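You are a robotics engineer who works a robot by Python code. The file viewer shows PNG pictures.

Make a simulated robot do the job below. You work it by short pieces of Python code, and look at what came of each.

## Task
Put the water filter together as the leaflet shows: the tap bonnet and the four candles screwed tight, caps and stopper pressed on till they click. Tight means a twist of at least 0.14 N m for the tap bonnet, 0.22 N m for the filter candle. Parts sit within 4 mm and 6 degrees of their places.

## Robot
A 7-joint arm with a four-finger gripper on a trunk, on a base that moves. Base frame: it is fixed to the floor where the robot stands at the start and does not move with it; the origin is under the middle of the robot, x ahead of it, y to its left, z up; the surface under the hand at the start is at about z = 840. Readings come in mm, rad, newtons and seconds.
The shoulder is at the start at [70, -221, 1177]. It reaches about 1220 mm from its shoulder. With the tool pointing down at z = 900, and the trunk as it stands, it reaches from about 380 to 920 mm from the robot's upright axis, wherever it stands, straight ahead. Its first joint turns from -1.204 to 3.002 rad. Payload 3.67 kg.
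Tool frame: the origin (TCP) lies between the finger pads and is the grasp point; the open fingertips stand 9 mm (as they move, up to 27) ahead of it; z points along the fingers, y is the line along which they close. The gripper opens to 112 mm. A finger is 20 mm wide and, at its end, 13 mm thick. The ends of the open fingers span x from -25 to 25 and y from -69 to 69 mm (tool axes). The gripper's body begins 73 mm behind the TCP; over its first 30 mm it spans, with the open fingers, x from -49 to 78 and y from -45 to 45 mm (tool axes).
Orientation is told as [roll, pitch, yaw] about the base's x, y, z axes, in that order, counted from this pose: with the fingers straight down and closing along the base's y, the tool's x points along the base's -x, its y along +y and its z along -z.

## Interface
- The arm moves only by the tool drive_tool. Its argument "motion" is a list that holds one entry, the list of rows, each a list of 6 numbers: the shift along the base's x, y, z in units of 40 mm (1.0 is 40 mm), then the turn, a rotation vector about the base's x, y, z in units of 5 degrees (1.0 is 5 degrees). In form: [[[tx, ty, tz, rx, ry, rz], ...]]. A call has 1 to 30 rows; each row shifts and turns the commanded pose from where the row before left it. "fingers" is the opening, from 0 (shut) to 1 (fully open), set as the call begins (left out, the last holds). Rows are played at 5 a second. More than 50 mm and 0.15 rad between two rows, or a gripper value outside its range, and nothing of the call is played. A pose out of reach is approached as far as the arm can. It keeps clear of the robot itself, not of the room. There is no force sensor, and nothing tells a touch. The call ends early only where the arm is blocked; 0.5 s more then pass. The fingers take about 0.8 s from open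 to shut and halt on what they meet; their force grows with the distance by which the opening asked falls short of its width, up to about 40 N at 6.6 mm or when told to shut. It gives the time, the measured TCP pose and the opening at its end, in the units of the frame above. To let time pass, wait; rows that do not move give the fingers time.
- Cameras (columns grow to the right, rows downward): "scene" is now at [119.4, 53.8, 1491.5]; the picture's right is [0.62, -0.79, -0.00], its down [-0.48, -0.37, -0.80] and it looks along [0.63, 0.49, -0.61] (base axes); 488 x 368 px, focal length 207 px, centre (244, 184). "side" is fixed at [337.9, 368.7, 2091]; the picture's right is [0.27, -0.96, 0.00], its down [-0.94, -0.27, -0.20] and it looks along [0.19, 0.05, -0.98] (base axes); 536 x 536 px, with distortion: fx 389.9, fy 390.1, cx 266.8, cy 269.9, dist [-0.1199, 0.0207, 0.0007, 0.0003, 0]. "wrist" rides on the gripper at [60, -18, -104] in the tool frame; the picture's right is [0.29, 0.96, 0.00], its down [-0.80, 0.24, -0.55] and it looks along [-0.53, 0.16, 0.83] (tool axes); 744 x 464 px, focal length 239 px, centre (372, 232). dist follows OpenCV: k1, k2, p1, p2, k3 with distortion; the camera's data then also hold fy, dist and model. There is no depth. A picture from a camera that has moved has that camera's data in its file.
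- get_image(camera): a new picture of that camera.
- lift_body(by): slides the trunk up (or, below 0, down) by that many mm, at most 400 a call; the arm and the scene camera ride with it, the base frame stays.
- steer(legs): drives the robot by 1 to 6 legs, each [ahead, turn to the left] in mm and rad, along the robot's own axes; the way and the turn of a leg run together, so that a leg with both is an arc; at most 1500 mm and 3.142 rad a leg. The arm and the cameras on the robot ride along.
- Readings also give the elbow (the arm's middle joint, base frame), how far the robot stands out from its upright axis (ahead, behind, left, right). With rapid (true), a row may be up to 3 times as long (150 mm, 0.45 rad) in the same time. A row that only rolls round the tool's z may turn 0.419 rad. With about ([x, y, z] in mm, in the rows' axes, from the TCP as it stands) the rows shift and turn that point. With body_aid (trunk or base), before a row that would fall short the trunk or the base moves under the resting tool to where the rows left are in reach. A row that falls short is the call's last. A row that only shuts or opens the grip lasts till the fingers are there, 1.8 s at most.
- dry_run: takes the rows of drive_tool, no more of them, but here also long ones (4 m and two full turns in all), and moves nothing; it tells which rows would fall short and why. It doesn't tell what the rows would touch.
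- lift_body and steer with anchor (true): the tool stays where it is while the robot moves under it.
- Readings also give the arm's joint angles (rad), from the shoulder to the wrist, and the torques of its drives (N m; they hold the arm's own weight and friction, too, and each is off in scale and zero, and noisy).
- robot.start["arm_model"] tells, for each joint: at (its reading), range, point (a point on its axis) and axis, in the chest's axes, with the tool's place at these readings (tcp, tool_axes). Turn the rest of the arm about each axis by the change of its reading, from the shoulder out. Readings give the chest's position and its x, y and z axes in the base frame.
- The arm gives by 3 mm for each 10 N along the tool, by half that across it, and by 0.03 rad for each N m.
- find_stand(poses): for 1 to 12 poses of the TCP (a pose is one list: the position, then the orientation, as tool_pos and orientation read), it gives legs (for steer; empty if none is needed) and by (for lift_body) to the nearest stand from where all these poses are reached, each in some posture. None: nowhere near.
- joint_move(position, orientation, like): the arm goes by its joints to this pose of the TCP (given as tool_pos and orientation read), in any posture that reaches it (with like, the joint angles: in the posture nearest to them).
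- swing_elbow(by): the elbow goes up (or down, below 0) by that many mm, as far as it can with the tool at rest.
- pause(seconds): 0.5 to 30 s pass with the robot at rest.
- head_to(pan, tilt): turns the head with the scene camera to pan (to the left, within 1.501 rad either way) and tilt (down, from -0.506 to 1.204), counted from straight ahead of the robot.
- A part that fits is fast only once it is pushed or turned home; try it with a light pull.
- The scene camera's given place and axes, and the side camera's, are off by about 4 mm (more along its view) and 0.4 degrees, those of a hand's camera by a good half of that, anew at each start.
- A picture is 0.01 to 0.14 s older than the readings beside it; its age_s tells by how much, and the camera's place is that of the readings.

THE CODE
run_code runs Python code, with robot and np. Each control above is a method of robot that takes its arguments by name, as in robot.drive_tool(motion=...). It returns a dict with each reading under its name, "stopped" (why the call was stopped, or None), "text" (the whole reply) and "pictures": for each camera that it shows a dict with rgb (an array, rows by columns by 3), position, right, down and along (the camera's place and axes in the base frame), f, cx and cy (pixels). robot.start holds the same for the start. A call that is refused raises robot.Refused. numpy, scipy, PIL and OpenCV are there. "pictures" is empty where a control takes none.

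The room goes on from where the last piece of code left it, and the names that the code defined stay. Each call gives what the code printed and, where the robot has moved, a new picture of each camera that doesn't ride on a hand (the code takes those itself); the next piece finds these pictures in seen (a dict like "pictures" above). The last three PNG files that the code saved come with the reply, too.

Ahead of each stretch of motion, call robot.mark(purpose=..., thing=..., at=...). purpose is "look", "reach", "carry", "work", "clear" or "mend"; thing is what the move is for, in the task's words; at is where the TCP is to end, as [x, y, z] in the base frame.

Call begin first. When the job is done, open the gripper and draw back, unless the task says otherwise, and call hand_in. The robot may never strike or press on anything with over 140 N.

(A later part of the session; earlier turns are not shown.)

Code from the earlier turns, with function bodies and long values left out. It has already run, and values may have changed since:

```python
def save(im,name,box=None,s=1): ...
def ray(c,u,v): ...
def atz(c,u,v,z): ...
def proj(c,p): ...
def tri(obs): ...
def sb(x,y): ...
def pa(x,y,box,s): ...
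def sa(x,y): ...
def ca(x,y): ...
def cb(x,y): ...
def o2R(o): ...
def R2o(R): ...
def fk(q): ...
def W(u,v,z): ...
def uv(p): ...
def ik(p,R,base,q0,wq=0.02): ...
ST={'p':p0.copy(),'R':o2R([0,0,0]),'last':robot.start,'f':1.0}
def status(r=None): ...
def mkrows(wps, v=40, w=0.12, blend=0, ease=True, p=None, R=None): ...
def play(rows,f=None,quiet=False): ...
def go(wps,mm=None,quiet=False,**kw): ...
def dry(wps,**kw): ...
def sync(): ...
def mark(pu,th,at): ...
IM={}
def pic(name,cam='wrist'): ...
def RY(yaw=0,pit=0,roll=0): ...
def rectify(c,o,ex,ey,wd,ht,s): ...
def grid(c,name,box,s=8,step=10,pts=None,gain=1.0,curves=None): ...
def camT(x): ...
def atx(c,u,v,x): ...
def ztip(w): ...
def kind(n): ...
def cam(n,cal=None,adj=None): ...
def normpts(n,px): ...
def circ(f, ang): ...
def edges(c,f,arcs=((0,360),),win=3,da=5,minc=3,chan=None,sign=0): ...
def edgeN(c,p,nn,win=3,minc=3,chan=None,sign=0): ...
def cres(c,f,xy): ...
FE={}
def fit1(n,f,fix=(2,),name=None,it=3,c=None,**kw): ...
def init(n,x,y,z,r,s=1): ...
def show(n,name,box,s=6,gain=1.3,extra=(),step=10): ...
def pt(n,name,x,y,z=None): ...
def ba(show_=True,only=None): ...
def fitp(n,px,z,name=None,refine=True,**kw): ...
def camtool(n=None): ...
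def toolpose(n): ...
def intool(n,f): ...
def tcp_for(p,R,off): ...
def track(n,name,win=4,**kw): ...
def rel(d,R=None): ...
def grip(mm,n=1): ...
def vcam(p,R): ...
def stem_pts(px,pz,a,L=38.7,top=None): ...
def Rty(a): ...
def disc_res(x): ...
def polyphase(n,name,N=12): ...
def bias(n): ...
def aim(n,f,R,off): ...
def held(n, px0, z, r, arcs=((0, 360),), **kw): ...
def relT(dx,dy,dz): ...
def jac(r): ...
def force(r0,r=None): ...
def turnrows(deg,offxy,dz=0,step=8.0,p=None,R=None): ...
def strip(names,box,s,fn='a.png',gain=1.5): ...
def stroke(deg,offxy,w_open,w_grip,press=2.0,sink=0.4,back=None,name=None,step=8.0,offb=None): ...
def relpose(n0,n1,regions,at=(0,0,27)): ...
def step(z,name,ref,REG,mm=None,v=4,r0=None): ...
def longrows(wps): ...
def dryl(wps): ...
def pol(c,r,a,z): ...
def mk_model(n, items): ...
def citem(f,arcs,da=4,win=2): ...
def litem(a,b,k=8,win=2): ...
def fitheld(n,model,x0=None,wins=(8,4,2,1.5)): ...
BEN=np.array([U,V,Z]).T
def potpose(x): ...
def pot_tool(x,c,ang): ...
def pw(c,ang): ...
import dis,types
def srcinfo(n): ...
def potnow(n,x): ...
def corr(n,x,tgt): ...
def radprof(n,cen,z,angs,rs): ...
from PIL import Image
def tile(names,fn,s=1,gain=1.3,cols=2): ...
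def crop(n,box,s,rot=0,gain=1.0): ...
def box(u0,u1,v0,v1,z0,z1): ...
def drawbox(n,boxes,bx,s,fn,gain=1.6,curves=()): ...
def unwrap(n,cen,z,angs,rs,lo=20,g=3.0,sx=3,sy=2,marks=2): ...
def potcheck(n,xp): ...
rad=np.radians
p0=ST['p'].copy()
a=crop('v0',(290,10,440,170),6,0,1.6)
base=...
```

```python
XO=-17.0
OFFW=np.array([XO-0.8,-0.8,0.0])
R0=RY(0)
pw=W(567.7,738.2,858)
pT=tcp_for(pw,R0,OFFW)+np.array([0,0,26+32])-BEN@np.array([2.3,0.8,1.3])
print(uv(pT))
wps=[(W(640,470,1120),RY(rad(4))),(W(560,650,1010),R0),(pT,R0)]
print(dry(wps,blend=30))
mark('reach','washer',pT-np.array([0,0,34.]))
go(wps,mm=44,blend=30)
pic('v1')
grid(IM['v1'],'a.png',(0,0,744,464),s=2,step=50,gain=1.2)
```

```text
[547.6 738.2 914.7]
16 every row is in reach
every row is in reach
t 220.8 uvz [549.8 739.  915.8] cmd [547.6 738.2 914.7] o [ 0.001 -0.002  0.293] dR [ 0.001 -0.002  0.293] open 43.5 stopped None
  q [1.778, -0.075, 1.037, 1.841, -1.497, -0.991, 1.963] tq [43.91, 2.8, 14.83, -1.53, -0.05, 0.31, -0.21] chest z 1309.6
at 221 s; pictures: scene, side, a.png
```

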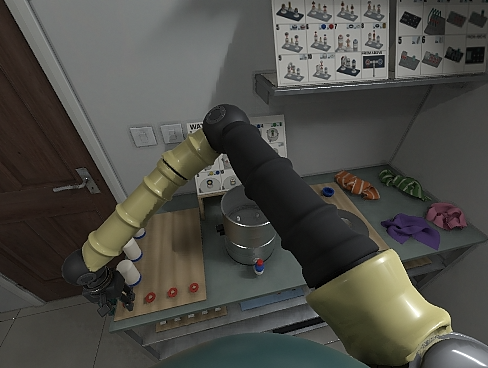

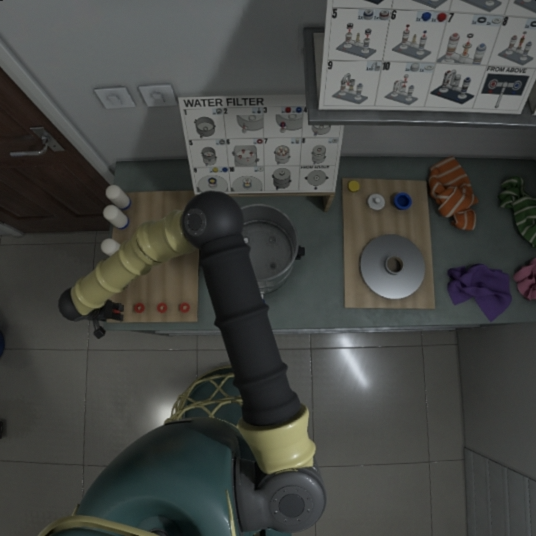

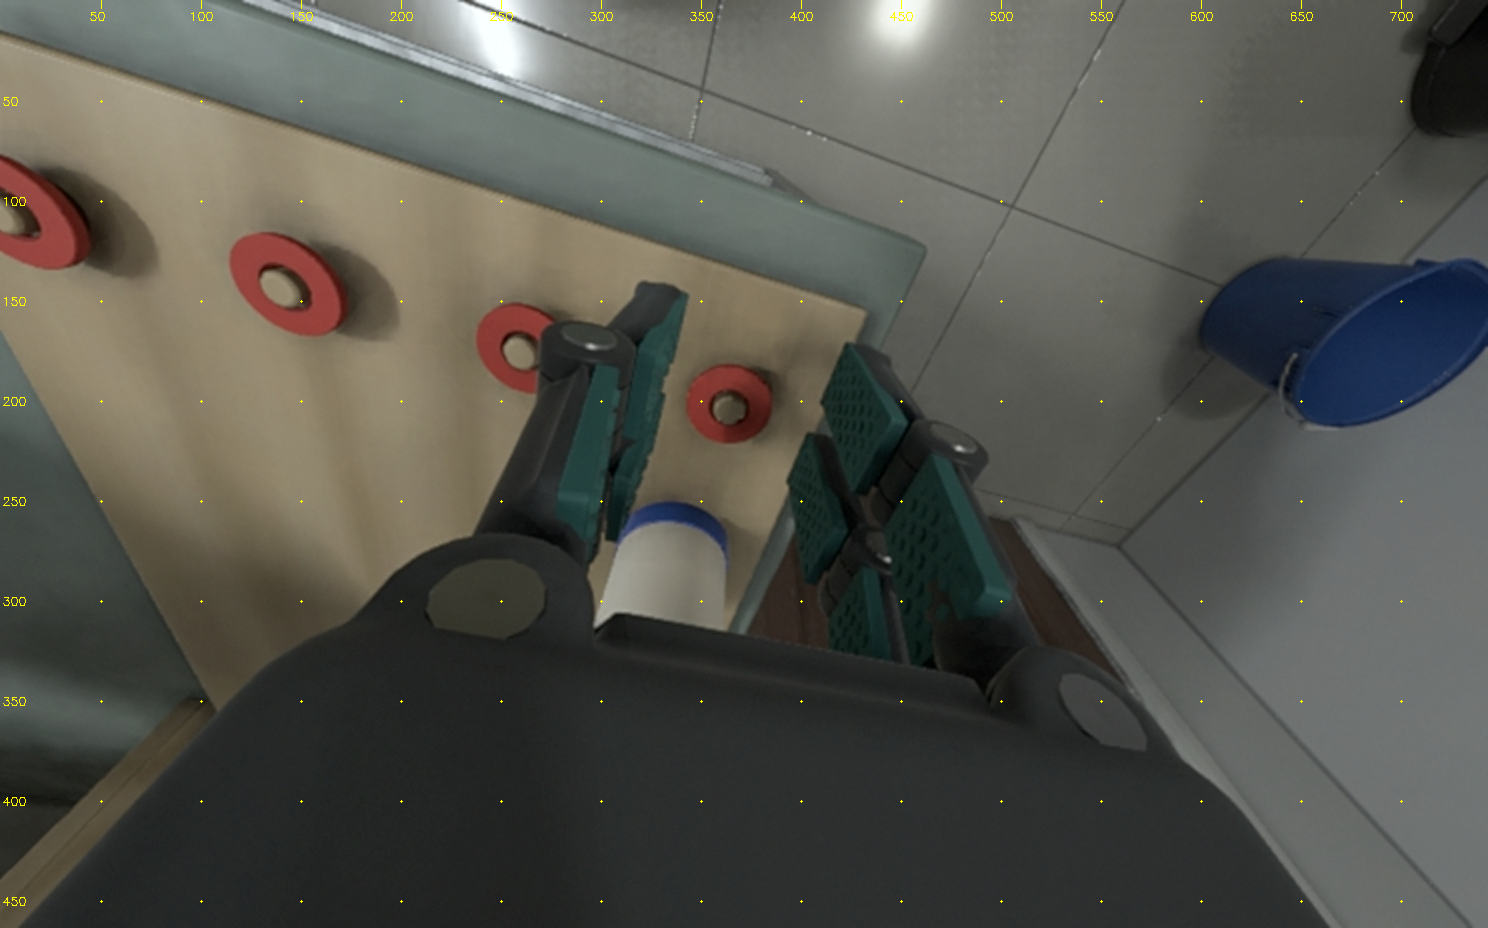

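```python
import builtins
def gl(co):
    s=set()
    for i in dis.get_instructions(co):
        if i.opname=='LOAD_GLOBAL': s.add(i.argval)
    for k in co.co_consts:
        if isinstance(k,types.CodeType): s|=gl(k)
    return s
use={}
for n,f_ in list(globals().items()):
    if isinstance(f_,types.FunctionType) and f_.__code__.co_filename.startswith('code'):
        for g in gl(f_.__code__):
            if not hasattr(builtins,g) and not isinstance(globals().get(g),(types.FunctionType,types.ModuleType,type)): use.setdefault(g,[]).append(n)
for g,v_ in use.items(): print(g,type(globals().get(g)).__name__,v_[:6])
```

```text
R0 ndarray ['o2R', 'R2o']
PT ndarray ['fk']
AX ndarray ['fk']
AM dict ['fk']
qa ndarray ['fk']
V ndarray ['W', 'uv', 'circ', 'held']
Z ndarray ['W', 'held']
U ndarray ['W', 'uv', 'circ', 'held']
QR ndarray ['ik']
ST dict ['status', 'mkrows', 'play', 'sync', 'pic', 'rel']
robot Robot ['play', 'dry', 'mark', 'pic', 'dryl']
IM dict ['pic', 'kind', 'cam', 'show', 'bias', 'held']
TH float64 ['RY']
RCn ndarray ['camT', 'cam', 'camtool']
CAL dict ['cam', 'ba', 'camtool']
ADJ dict ['cam', 'ba']
OB dict ['fit1', 'show', 'pt', 'ba', 'fitp', 'polyphase']
FE dict ['fit1', 'show', 'pt', 'ba', 'fitp', 'track']
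PRI dict ['ba']
SIG ndarray ['force']
Rp0 ndarray ['potpose']
tp0 ndarray ['potpose']
BEN ndarray ['pot_tool', 'potcheck']
MOD tuple ['potcheck']
r_h dict ['potcheck']
at 221 s; pictures: none, as the robot has not moved
```

```python
RW=RY(0)
R0=np.diag([-1.,1,-1])
status(); pic('v1')
print(np.round(ST['R']-RW,4))
for k in ['w3','w1']: track('v1',k)
a=crop('v1',(335,172,395,230),12,0,1.5); b=crop('v1',(105,105,185,175),10,0,1.5)
T_=Image.new('RGB',(1540,700)); T_.paste(a,(0,0)); T_.paste(b,(730,0)); T_.save('a.png')
```

```text
t 220.8 uvz [549.8 739.  915.8] cmd [547.6 738.2 914.7] o [ 0.001 -0.002  0.293] dR [ 0.002 -0.002 -0.004] open 43.5 stopped None
  q [1.778, -0.075, 1.037, 1.841, -1.497, -0.991, 1.963] tq [43.91, 2.8, 14.83, -1.53, -0.05, 0.31, -0.21] chest z 1309.6
[[-0.1273  0.2668 -0.    ]
 [ 0.2668  0.1273 -0.    ]
 [-0.      0.      0.    ]]
v1 w3 [568.01 739.06 859.45  15.89] n 62 / 72 rms 0.24
v1 w1 [567.91 590.68 858.57  15.84] n 66 / 70 rms 0.2
at 221 s; pictures: a.png
```

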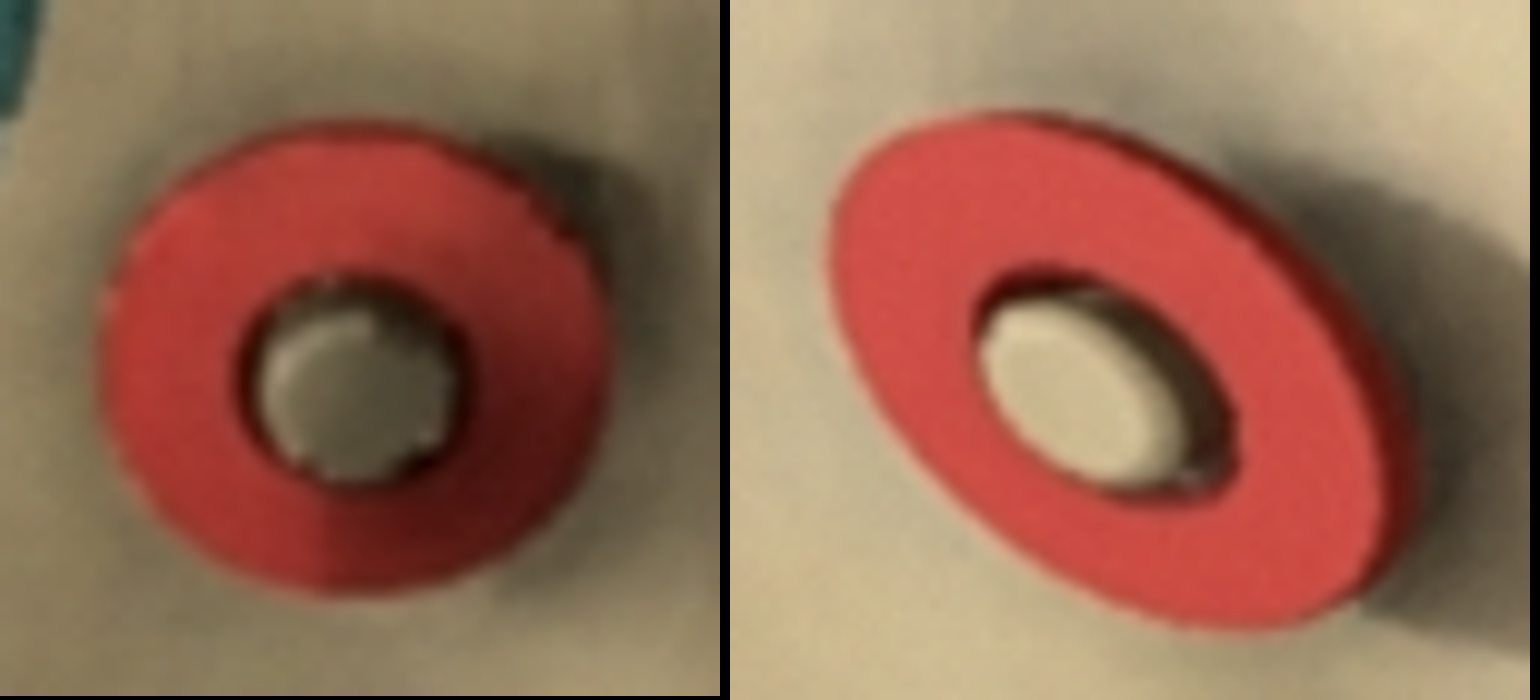

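```python
RW=RY(0); print(np.abs(ST['R']-RW).max(), ztip(32), ztip(44))
fw=track('v1','w3')
print(intool('v1',fw[:3]) )
ZW=859.3
OFFW=np.array([XO-0.8,-0.8,ztip(32)-3.8])
pg=aim('v1',[fw[0],fw[1],ZW],RW,OFFW); print(uv(pg))
go([(pg,RW)],v=16)
pic('v2o')
grip(0,1)
pic('v2')
strip(['v2o','v2'],(290,170,450,310),5)
```

```text
3.430589146091734e-14 26.992608990629385 26.563866676313594
v1 w3 [568.01 739.06 859.45  15.89] n 62 / 72 rms 0.24
[-18.49004665  -0.1464714   55.86626085]
[548.36607685 738.84507891 881.90463989]
t 222.1 uvz [552.  739.3 882.6] cmd [548.4 738.8 881.9] o [ 0.001 -0.002  0.293] dR [ 0.002 -0.002 -0.004] open 43.5 stopped None
  q [1.745, -0.093, 1.0, 1.817, -1.529, -0.962, 1.97] tq [44.52, 3.19, 16.43, -2.13, 0.07, 0.2, -0.17] chest z 1306.0
t 222.9 uvz [552.3 739.3 882.4] cmd [548.4 738.8 881.9] o [ 0.001 -0.002  0.293] dR [ 0.002 -0.002 -0.004] open 32.1 stopped None
  q [1.745, -0.093, 1.0, 1.815, -1.529, -0.962, 1.969] tq [43.15, 2.25, 15.42, -1.95, 0.16, 0.11, -0.11] chest z 1306.0
at 223 s; pictures: scene, side, a.png
```

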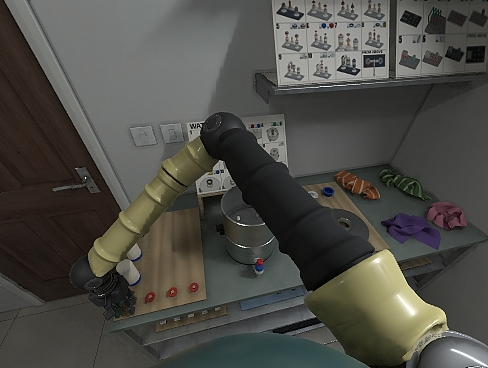

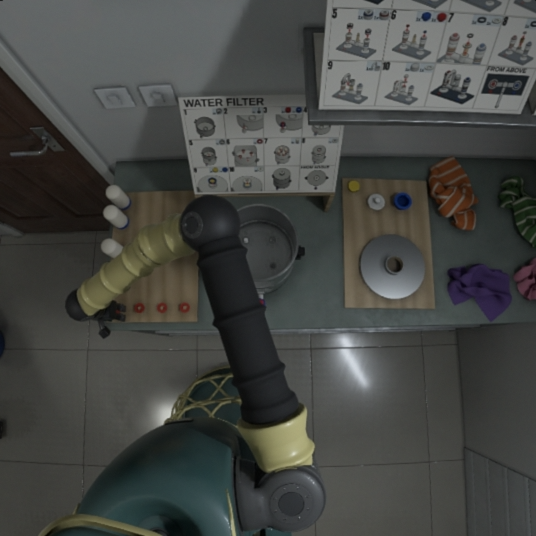

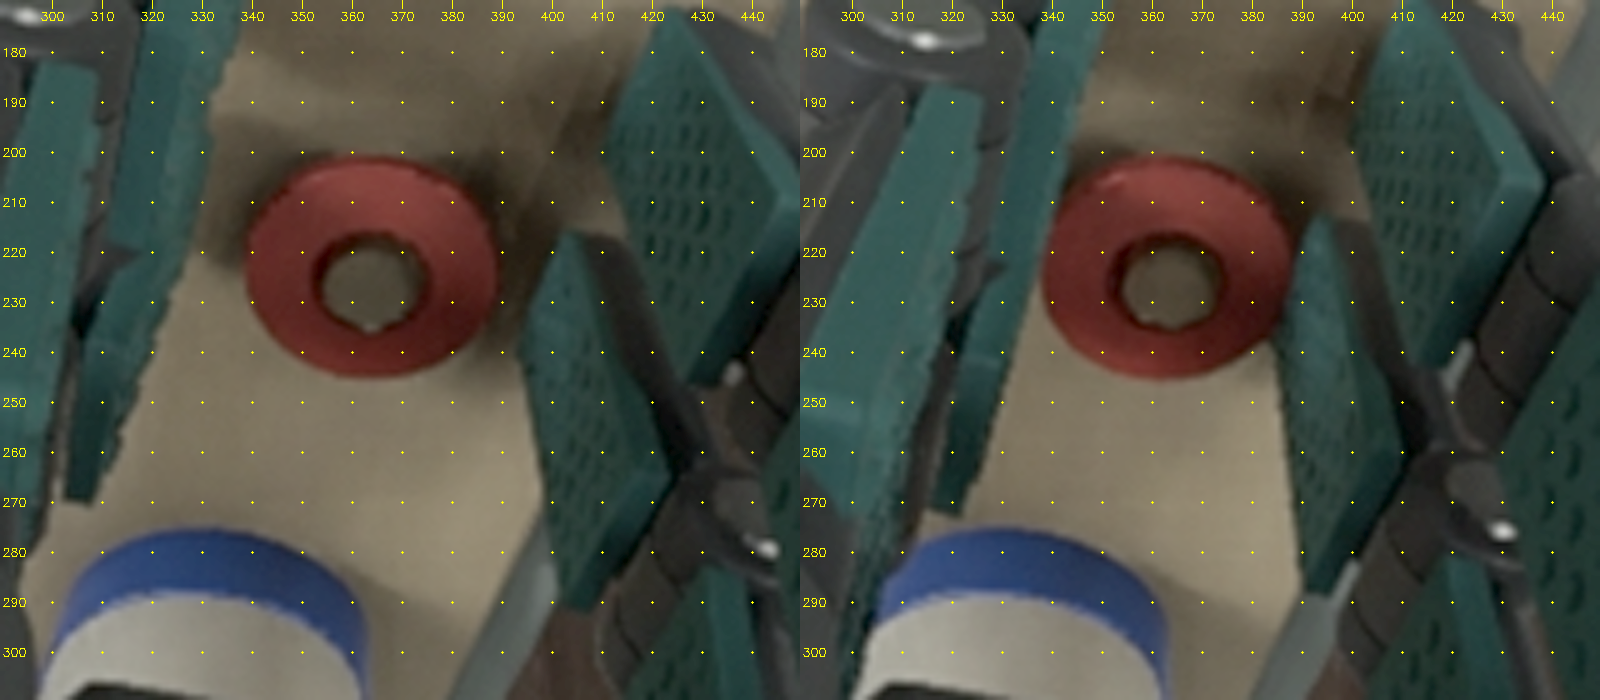

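```python
f=fit1('v2',[568,739,859.3,15.9],win=3); hw=intool('v2',f[:3]); print(hw)
STUD=dict(A=np.array([755.6,314.6]),B=np.array([755.3,233.9]),C=np.array([674.9,314.9]),D=np.array([674.6,234.2]))
ZF=956.7; ZS=968.7
B0=BEN@np.array([2.3,0.8,1.0])
RB=RY(rad(-45))
ph=tcp_for(W(*STUD['B'],ZS+14),RB,hw)-B0
p0=ST['p'].copy()
wps=[(p0+[0,0,30],None),(W(565,640,1040),RY(rad(-5))),(W(640,430,1150),RY(rad(-25))),(ph+[0,0,140],RB),(ph+[0,0,90],RB),(ph,RB)]
print(uv(ph)); dry(wps,blend=25)
mark('carry','washer',ph-[0,0,22])
go([(p0+[0,0,10],None)],v=8,quiet=True)
go(wps,blend=25)
pic('v3')
grid(IM['v3'],'a.png',(0,0,744,464),s=2,step=50,gain=1.4)
```

```text
v2 None [569.62 739.21 859.3   15.84] n 61 / 72 rms 0.3
[-17.54428382  -0.46011202  22.85990998]
[ 740.91966627  245.83103039 1004.55990998]
22 every row is in reach
t 228.4 uvz [ 743.9  246.4 1006.1] cmd [ 740.9  245.8 1004.6] o [-0.002 -0.003 -0.492] dR [-0.003 -0.002 -0.003] open 32.1 stopped None
  q [2.046, 0.901, 0.805, 2.061, -1.48, -1.107, 1.937] tq [37.86, -11.47, 16.01, -2.74, 0.08, 0.26, -0.15] chest z 1304.3
at 228 s; pictures: scene, side, a.png
```

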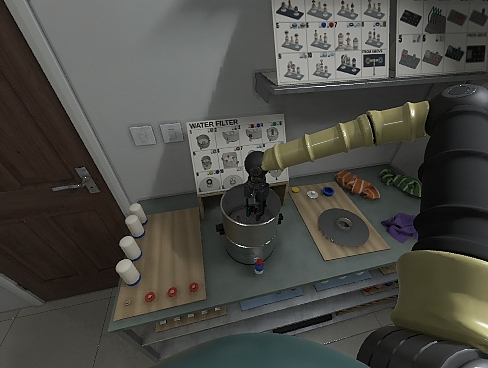

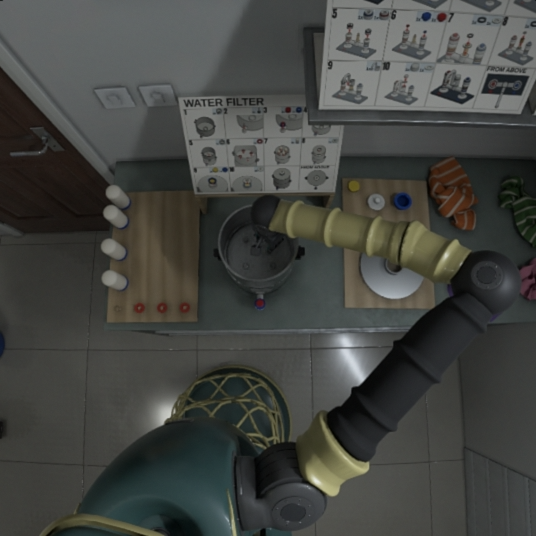

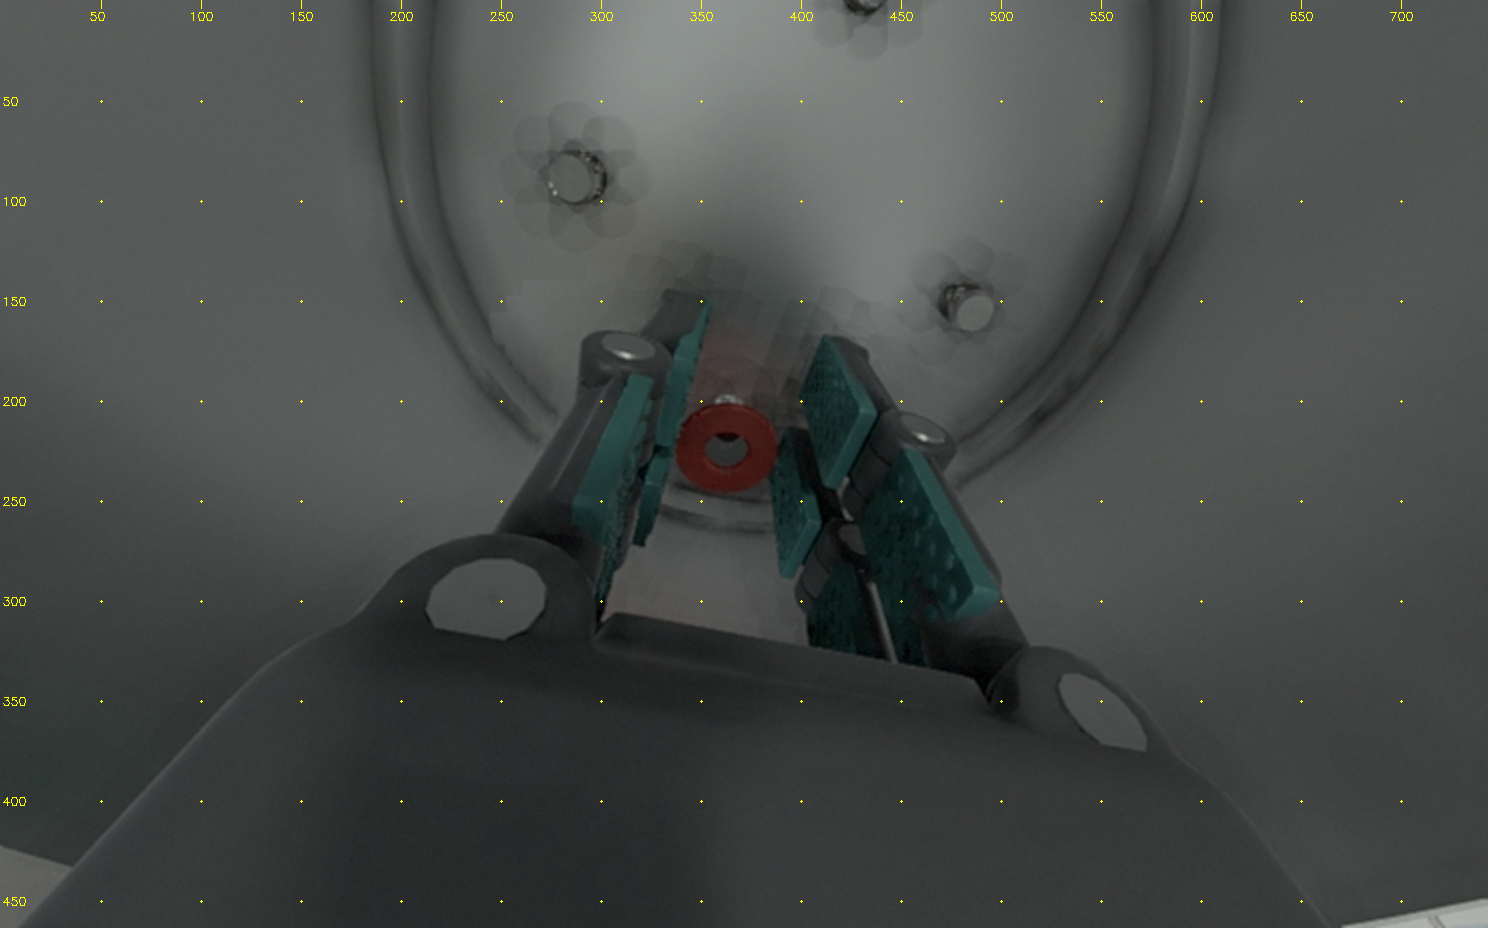

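```python
fD=fit1('v3',init('v3',284.8,88.5,968.5,5.0),name='sD',win=2.5)
fA=fit1('v3',init('v3',486.8,155,968.5,5.0),name='sA',win=2.5)
print(np.hypot(*(fA[:2]-fD[:2])), np.hypot(755.88-674.52,314.67-234.06))
a=crop('v3',(265,65,315,110),10,0,2); b=crop('v3',(460,130,510,175),10,0,2); c_=crop('v3',(335,190,395,250),9,0,2.2)
T_=Image.new('RGB',(1560,540)); T_.paste(a,(0,0)); T_.paste(b,(505,0)); T_.paste(c_,(1010,0)); T_.save('a.png')
print(held('v3',(363,223),hw[2],15.85,win=3))
print(held('v3',(362.7,224),hw[2]-1.4,7.3,win=2))
ba(only=['sA','sD','w0','w1','w2','w3','stop_top'])
```

```text
v3 sD [674.47 233.58 968.5    5.13] n 57 / 67 rms 0.3
v3 sA [756.89 315.51 968.5    5.13] n 72 / 72 rms 0.13
116.21540988048598 114.53131318552147
v3 None [-16.94   0.5  -22.86  16.3 ] n 56 / 70 rms 0.37
[-16.94205422  -0.50251889  22.85990998  16.30205668]
v3 None [-15.83   0.89 -21.46   6.28] n 66 / 72 rms 0.3
[-15.83205514  -0.88914032  21.45990998   6.28301248]
wrist cal [ 0.4807  1.3267  0.9364  0.0031  0.0015 -0.0005] sd [0.366  0.5706 0.6438 0.001  0.0008 0.0008]
sA         [755.1 313.7 972.1   5. ] sd [0.8 0.6 2.6 0.1] 2
sD         [675.2 235.  975.6   4.8] sd [0.5 0.8 3.6 0.1] 2
stop_top   [ 913.  -123.5  858.4   28.9] sd [0.4 0.4 0.8 0.1] 15
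w0         [567.  516.9 858.5  16. ] sd [0.5 0.5 1.  0.1] 6
w1         [567.4 590.9 858.9  15.8] sd [0.5 0.5 1.1 0.1] 4
w2         [567.6 665.2 858.5  15.9] sd [0.6 1.1 1.4 0.2] 2
w3         [568.1 738.6 858.9  15.8] sd [0.6 0.7 1.1 0.1] 3
  big ('t1', 'cup_in') 5.0
  big ('p5', 'tap_top') 4.6
  big ('l0', 'up_in') 4.0
at 228 s; pictures: a.png
```

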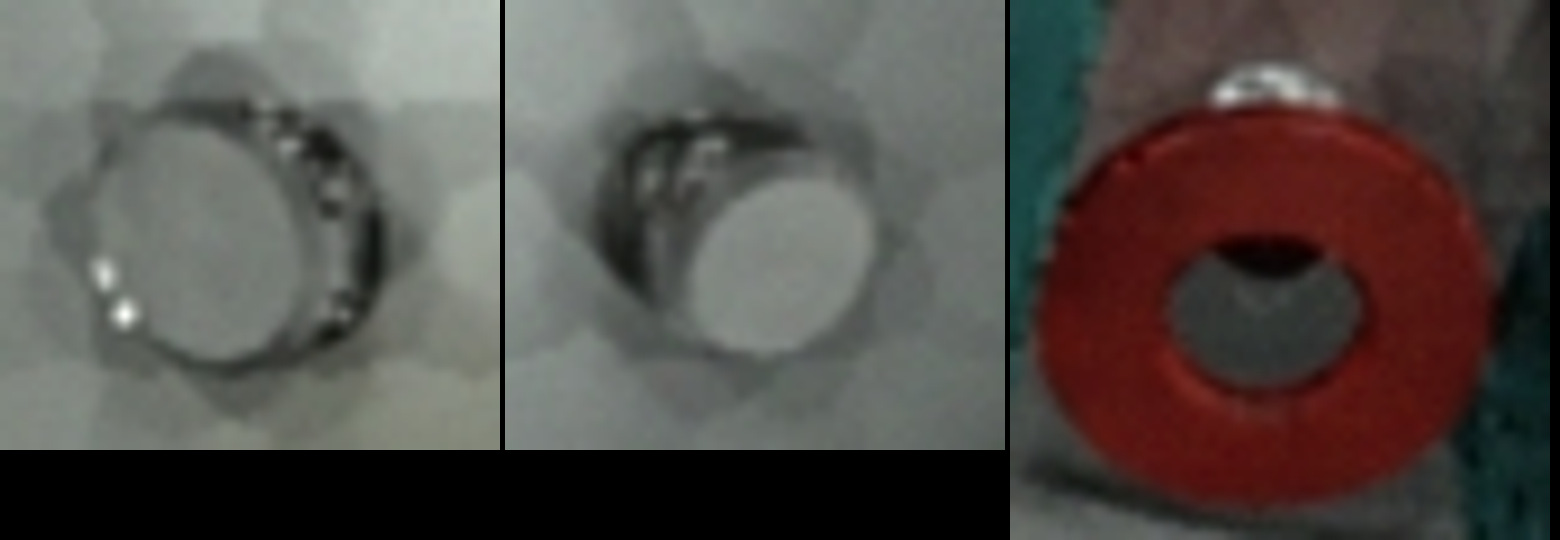

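```python
ZS=972.3
A1=unwrap('v0',(715.2,274.4),957,np.arange(-180,180,1.0),np.arange(84,112,0.1),lo=60,g=4,sy=2)
A2=unwrap('v3',(715.4,274.4),957,np.arange(-180,180,1.0),np.arange(84,112,0.1),lo=60,g=4,sy=2)
Image.fromarray(np.vstack([A1,A2])).save('a.png')
for n,pp in (('v3',dict(D=(284.8,88.5),A=(486.8,155))),):
    r_={k:fit1(n,init(n,*q,ZS,5.0),win=2.5) for k,q in pp.items()}
mid=(r_['A'][:2]+r_['D'][:2])/2; dd=(r_['A'][:2]-r_['D'][:2])/2
sB=mid+np.array([dd[1],-dd[0]]); print(mid,dd,sB)
c=cam('v3'); print(uv(c['position']))
print(proj(c,W(*sB,ZS)),proj(c,W(sB[0]+5*.707,sB[1]-5*.707,ZS)))
for z in (955,957,959,961,963): print(z,np.round(proj(c,W(sB[0]-6*.707,sB[1]+6*.707,z)),1))
print(intool('v3',[*sB,ZS]),hw)
```

```text
v3 None [674.8  233.93 972.3    4.99] n 57 / 67 rms 0.3
v3 None [754.99 313.67 972.3    4.99] n 72 / 72 rms 0.13
[714.89534836 273.80234155] [40.09233814 39.87143469] [754.76678305 233.71000342]
[ 689.50886223  275.05351409 1108.58336312]
[[363.65487586 214.32912386]] [[361.62990498 220.61427089]]
955 [[366.7 195. ]]
957 [[366.6 196.2]]
959 [[366.6 197.5]]
961 [[366.5 198.8]]
963 [[366.5 200.1]]
[-15.42104814  -0.84344298  32.9676559 ] [-17.54428382  -0.46011202  22.85990998]
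at 228 s; pictures: a.png
```

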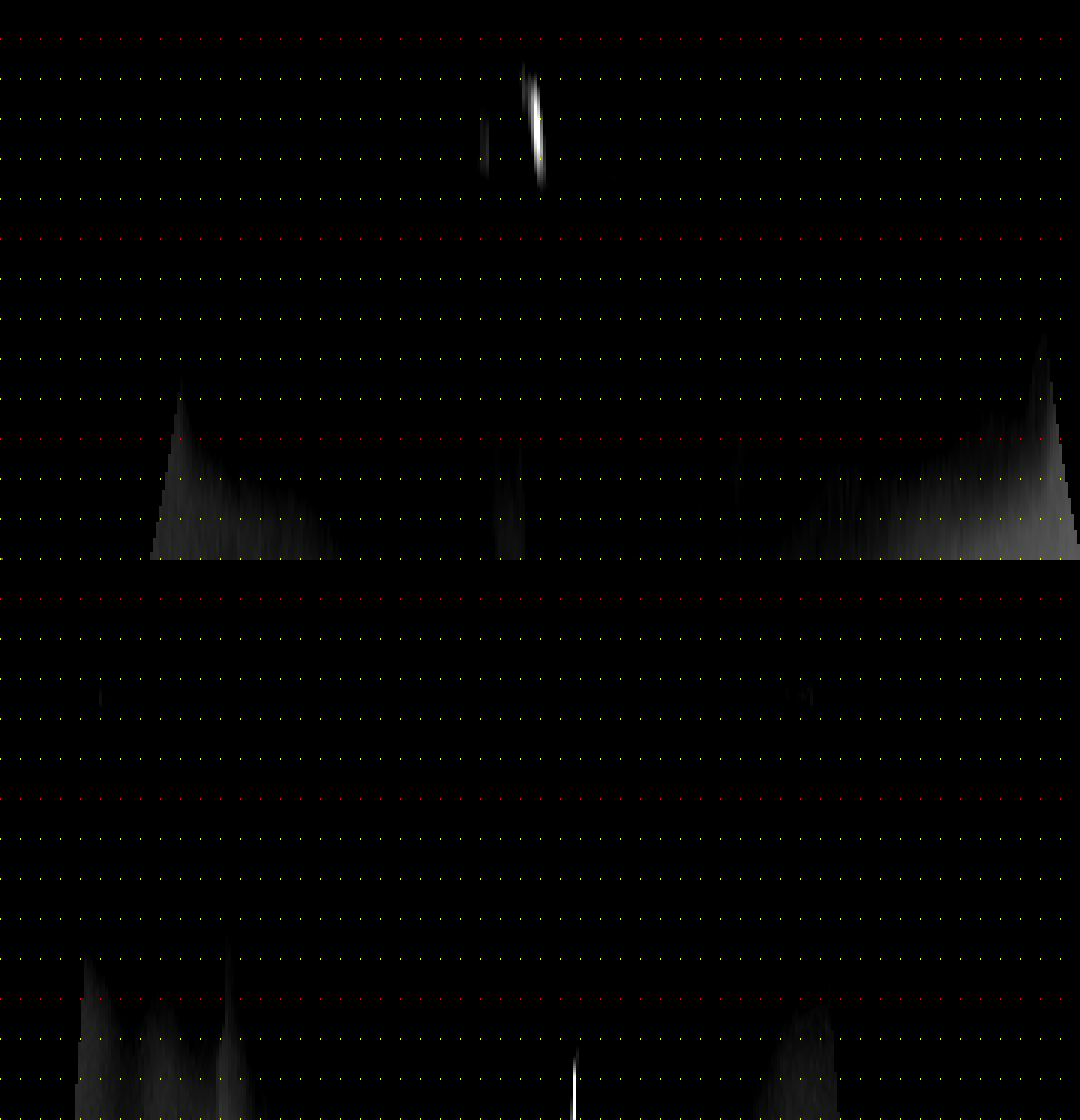

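```python
r_h=ST['last']; ZF=957.2
p1=relT(1.7,-0.35,-5)
go([(p1,None),(p1+[0,0,-14.5],None)],v=6)
pic('v4'); print(force(r_h))
strip(['v3','v4'],(320,180,410,270),8,gain=2.2)
```

```text
t 230.0 uvz [742.2 247.  984.7] cmd [739.5 246.8 985.1] o [-0.002 -0.001 -0.492] dR [-0.002  0.    -0.003] open 32.1 stopped None
  q [2.004, 0.897, 0.806, 2.056, -1.517, -1.086, 1.955] tq [38.91, -9.47, 15.05, -3.87, 0.05, 0.26, -0.15] chest z 1308.2
[-0.9  1.4  0.6]
at 230 s; pictures: scene, side, a.png
```

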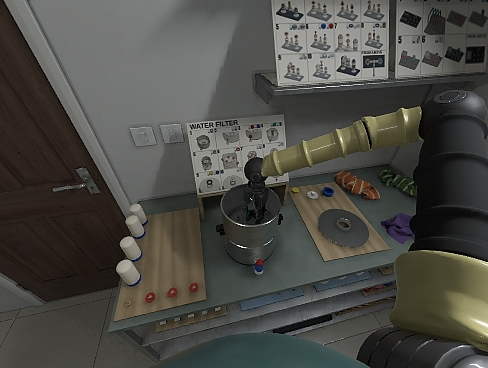

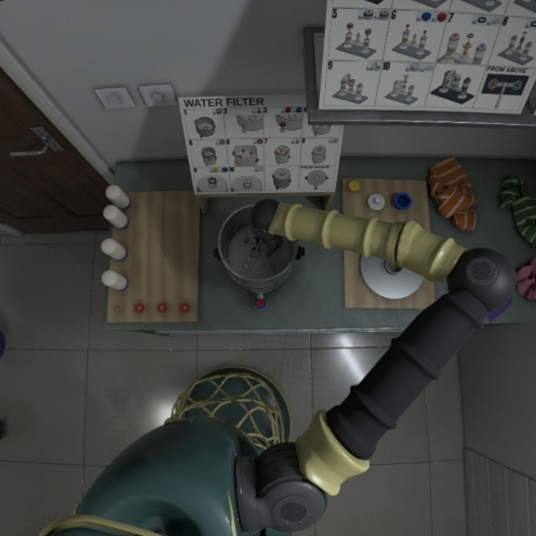

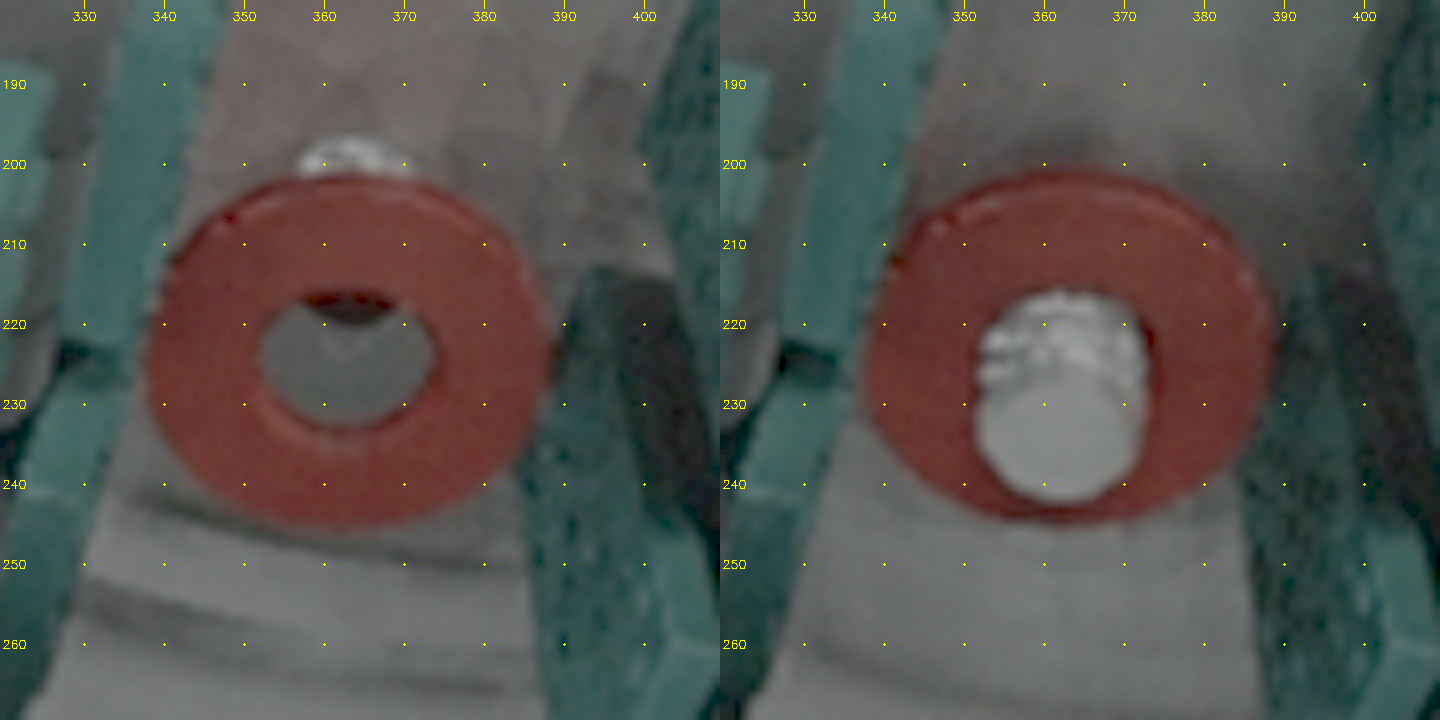

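```python
def to_washer(w,psi,tag,via):
    R=RY(rad(psi)); f=FE[w]
    pg=tcp_for(W(f[0],f[1],859.3),R,np.array([-17.6,-0.6,23.0]))-BEN@np.array([2.6,0.2,0.5])
    p0=ST['p'].copy(); Rc=ST['R']
    def yawof(R): 
        x=BEN.T@R[:,0]; return np.degrees(np.arctan2(-x[1],-x[0]))
    y0=PSI[0]
    wps=[(np.array([p0[0],p0[1],1075.]),None),(W(*via[0]),RY(rad(y0+(psi-y0)*0.15))),(W(*via[1]),RY(rad(y0+(psi-y0)*0.5))),(W(uv(pg)[0]+5,uv(pg)[1]-12,990),RY(rad(y0+(psi-y0)*0.95))),(pg+[0,0,45],R),(pg+[0,0,14],R)]
    wps[0]=(np.array([p0[0],p0[1],1128.]),None)
    dry(wps,blend=20)
    mark('reach','washer',pg)
    go(wps,blend=20,quiet=True,w=0.14)
    PSI[0]=psi
    pic(tag+'h')
    fw=track(tag+'h',w)
    pg=aim(tag+'h',[fw[0],fw[1],859.3],R,np.array([-17.6,-0.6,23.0]))
    go([(pg,R)],v=10)
    pic(tag+'o')
    fw=fit1(tag+'o',[fw[0],fw[1],859.3,15.9],win=3); h=intool(tag+'o',fw[:3]); print('in tool',h.round(2))
    return h
PSI=[-45.0]
mark('clear','washer',ST['p']+[0,0,140])
grip(43,1); pic('v5')
h=to_washer('w2',0,'v6',[(712,300,1152),(620,470,1135)])
strip(['v5','v6o'],(300,170,430,290),6,gain=1.8)
```

```text
t 230.5 uvz [742.2 247.2 984.5] cmd [739.5 246.8 985.1] o [-0.002 -0.001 -0.492] dR [-0.002  0.    -0.003] open 43.0 stopped None
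  q [2.004, 0.897, 0.806, 2.054, -1.515, -1.084, 1.951] tq [37.46, -9.58, 16.54, -2.29, 0.04, 0.29, -0.23] chest z 1308.2
21 every row is in reach
v6h w2 [568.66 665.37 858.5   15.95] n 62 / 72 rms 0.31
t 236.0 uvz [550.5 665.7 883.2] cmd [547.  664.6 881.9] o [-0.002 -0.004  0.293] dR [-0.001 -0.004 -0.004] open 43.0 stopped None
  q [1.768, 0.024, 0.963, 1.96, -1.609, -0.944, 2.012] tq [42.39, 2.86, 15.68, -1.47, -0.02, 0.18, -0.05] chest z 1306.7
v6o None [568.63 665.36 859.3   15.87] n 69 / 70 rms 0.26
in tool [-18.02  -0.42  24.21]
at 236 s; pictures: scene, side, a.png
```

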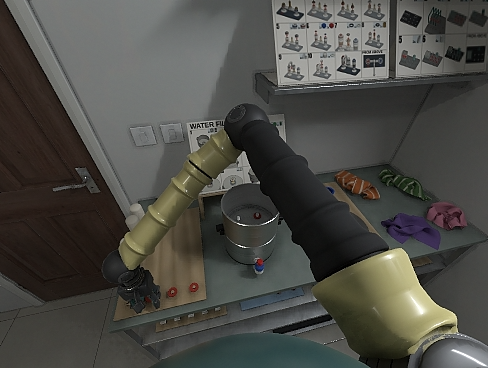

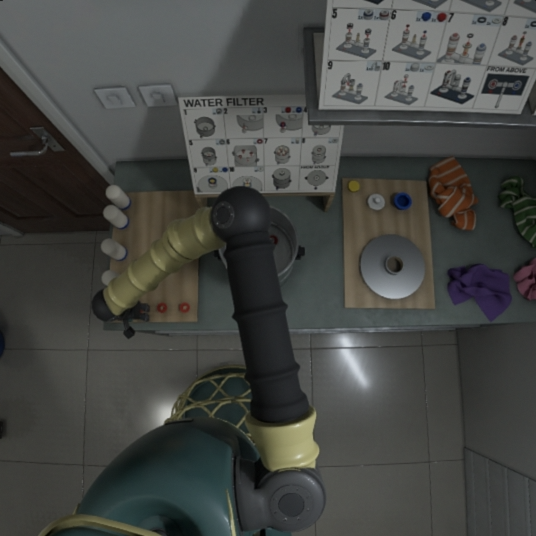

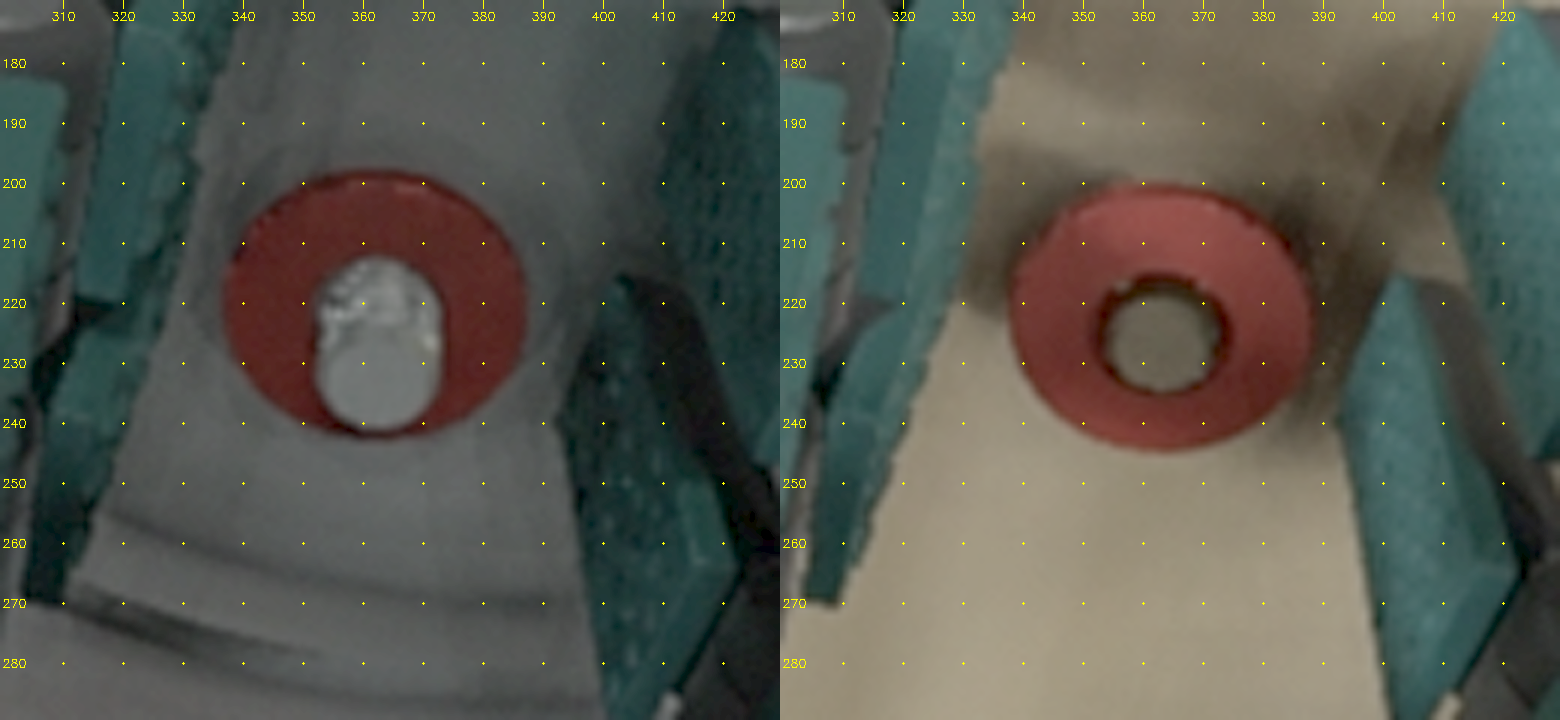

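```python
CEN=np.array([715.0,274.1]); SO=dict(A=(40,40),B=(40,-40),C=(-40,40),D=(-40,-40))
STUD={k:CEN+np.array(v_) for k,v_ in SO.items()}
NB=dict(A='BC',B='AD',C='AD',D='BC')
def carry_washer(k,psi,tag,h):
    grip(0,1); pic(tag+'g')
    R=RY(rad(psi)); y0=PSI[0]
    ph=tcp_for(W(*STUD[k],ZS+10),R,np.array([-17.3,-0.5,23.0]))-BEN@np.array([2.8,0.5,0.5])
    p0=ST['p'].copy(); q=uv(p0)
    wps=[(p0+[0,0,35],None),(W(q[0]+8,q[1]-15,1030),RY(rad(y0+(psi-y0)*0.1))),(W(625,450,1150),RY(rad(y0+(psi-y0)*0.55))),(ph+[0,0,145],R),(ph+[0,0,90],R),(ph,R)]
    dry(wps,blend=25,w=0.14)
    mark('carry','washer',ph-[0,0,20])
    go([(p0+[0,0,10],None)],v=8,quiet=True)
    go(wps,blend=25,w=0.14); PSI[0]=psi
    pic(tag)
def stud_from_nb(n,k):
    r_=[fit1(n,[*STUD[j],ZS,5.0],win=2.5) for j in NB[k]]
    mid=(r_[0][:2]+r_[1][:2])/2; dd=(r_[0][:2]-r_[1][:2])/2
    e=np.array([dd[1],-dd[0]]); 
    if np.dot(e,SO[k])<0: e=-e
    s_=mid+e; t=intool(n,[*s_,ZS]); print('mid',mid.round(2),'half',np.hypot(*dd).round(2),'stud',s_.round(2),'tool',t.round(2))
    hh=held(n,(363,223),23.0,15.85,win=3)
    show(n,'a.png',(230,40,530,280),s=4,gain=2,extra=r_+[np.array([*s_,ZS,5.0])],step=20)
    return t,hh
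carry_washer('A',45,'v7',h)
t,hh=stud_from_nb('v7','A')
```

```text
t 236.8 uvz [550.2 665.9 882.3] cmd [547.  664.6 881.9] o [-0.002 -0.002  0.293] dR [-0.001 -0.002 -0.004] open 32.1 stopped None
  q [1.768, 0.024, 0.963, 1.96, -1.611, -0.942, 2.014] tq [43.42, 2.04, 14.98, -1.81, 0.13, 0.08, -0.04] chest z 1306.7
21 every row is in reach
t 242.3 uvz [ 742.1  301.6 1005.2] cmd [ 739.6  301.7 1004.8] o [-0.004 -0.002  1.072] dR [-0.    -0.004 -0.01 ] open 32.1 stopped None
  q [1.915, 0.852, 0.974, 2.053, -1.522, -1.175, 0.469] tq [40.96, -8.04, 16.04, -4.16, 0.05, 0.01, -0.09] chest z 1307.9
v7 None [753.75 234.55 972.3    5.49] n 43 / 58 rms 0.37
v7 None [674.83 313.81 972.3    5.18] n 61 / 68 rms 0.33
mid [714.29 274.18] half 55.93 stud [753.92 313.64] tool [-16.62   0.12  32.78]
v7 None [-17.     0.59 -23.    16.29] n 55 / 68 rms 0.37
at 242 s; pictures: scene, side, a.png
```

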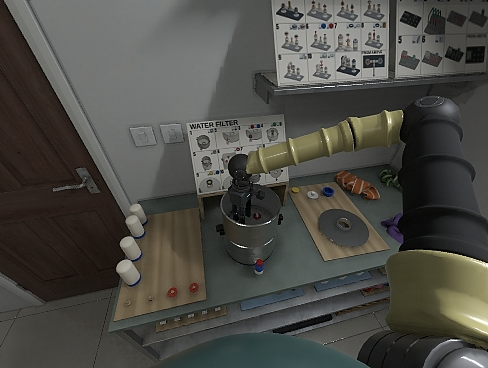

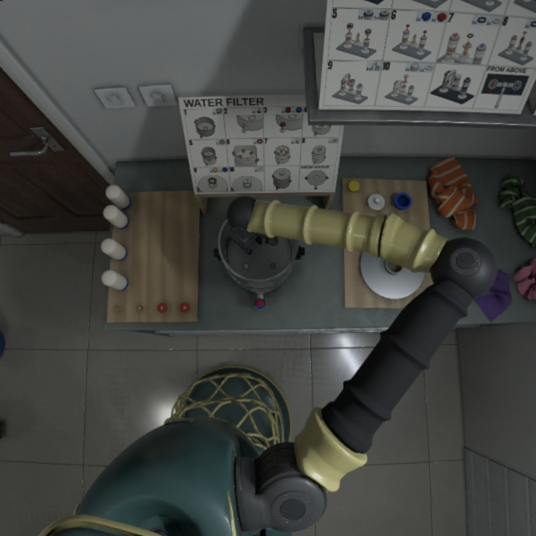

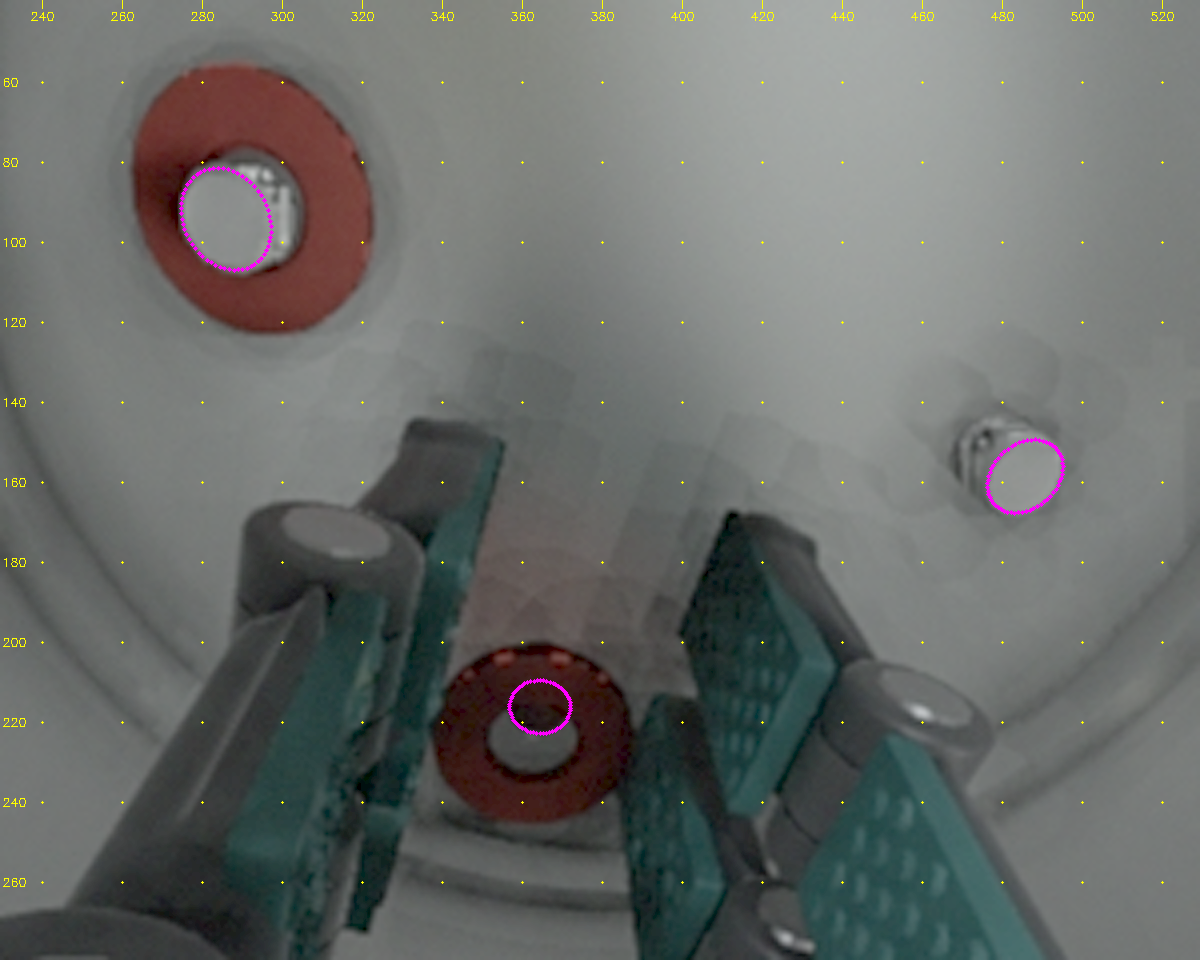

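```python
def set_washer(t,hh,tag):
    global r_h
    r_h=ST['last']
    p1=relT(t[0]-hh[0],t[1]-hh[1],-5)
    dz=t[2]-23.0+9.9-5
    go([(p1,None),(p1+[0,0,-dz],None)],v=6)
    pic(tag); print(force(r_h))
    strip([tag],(320,180,410,270),7,gain=2.2)
set_washer(t,hh,'v8')
```

```text
t 243.7 uvz [742.5 302.4 986.4] cmd [738.8 302.  985.1] o [-0.002 -0.002  1.072] dR [ 0.001 -0.003 -0.01 ] open 32.1 stopped None
  q [1.876, 0.848, 0.974, 2.046, -1.555, -1.159, 0.48] tq [40.38, -7.32, 16.35, -1.42, -0.05, 0.26, -0.06] chest z 1309.5
[ 1.5 -1.2 -0.1]
at 244 s; pictures: scene, side, a.png
```

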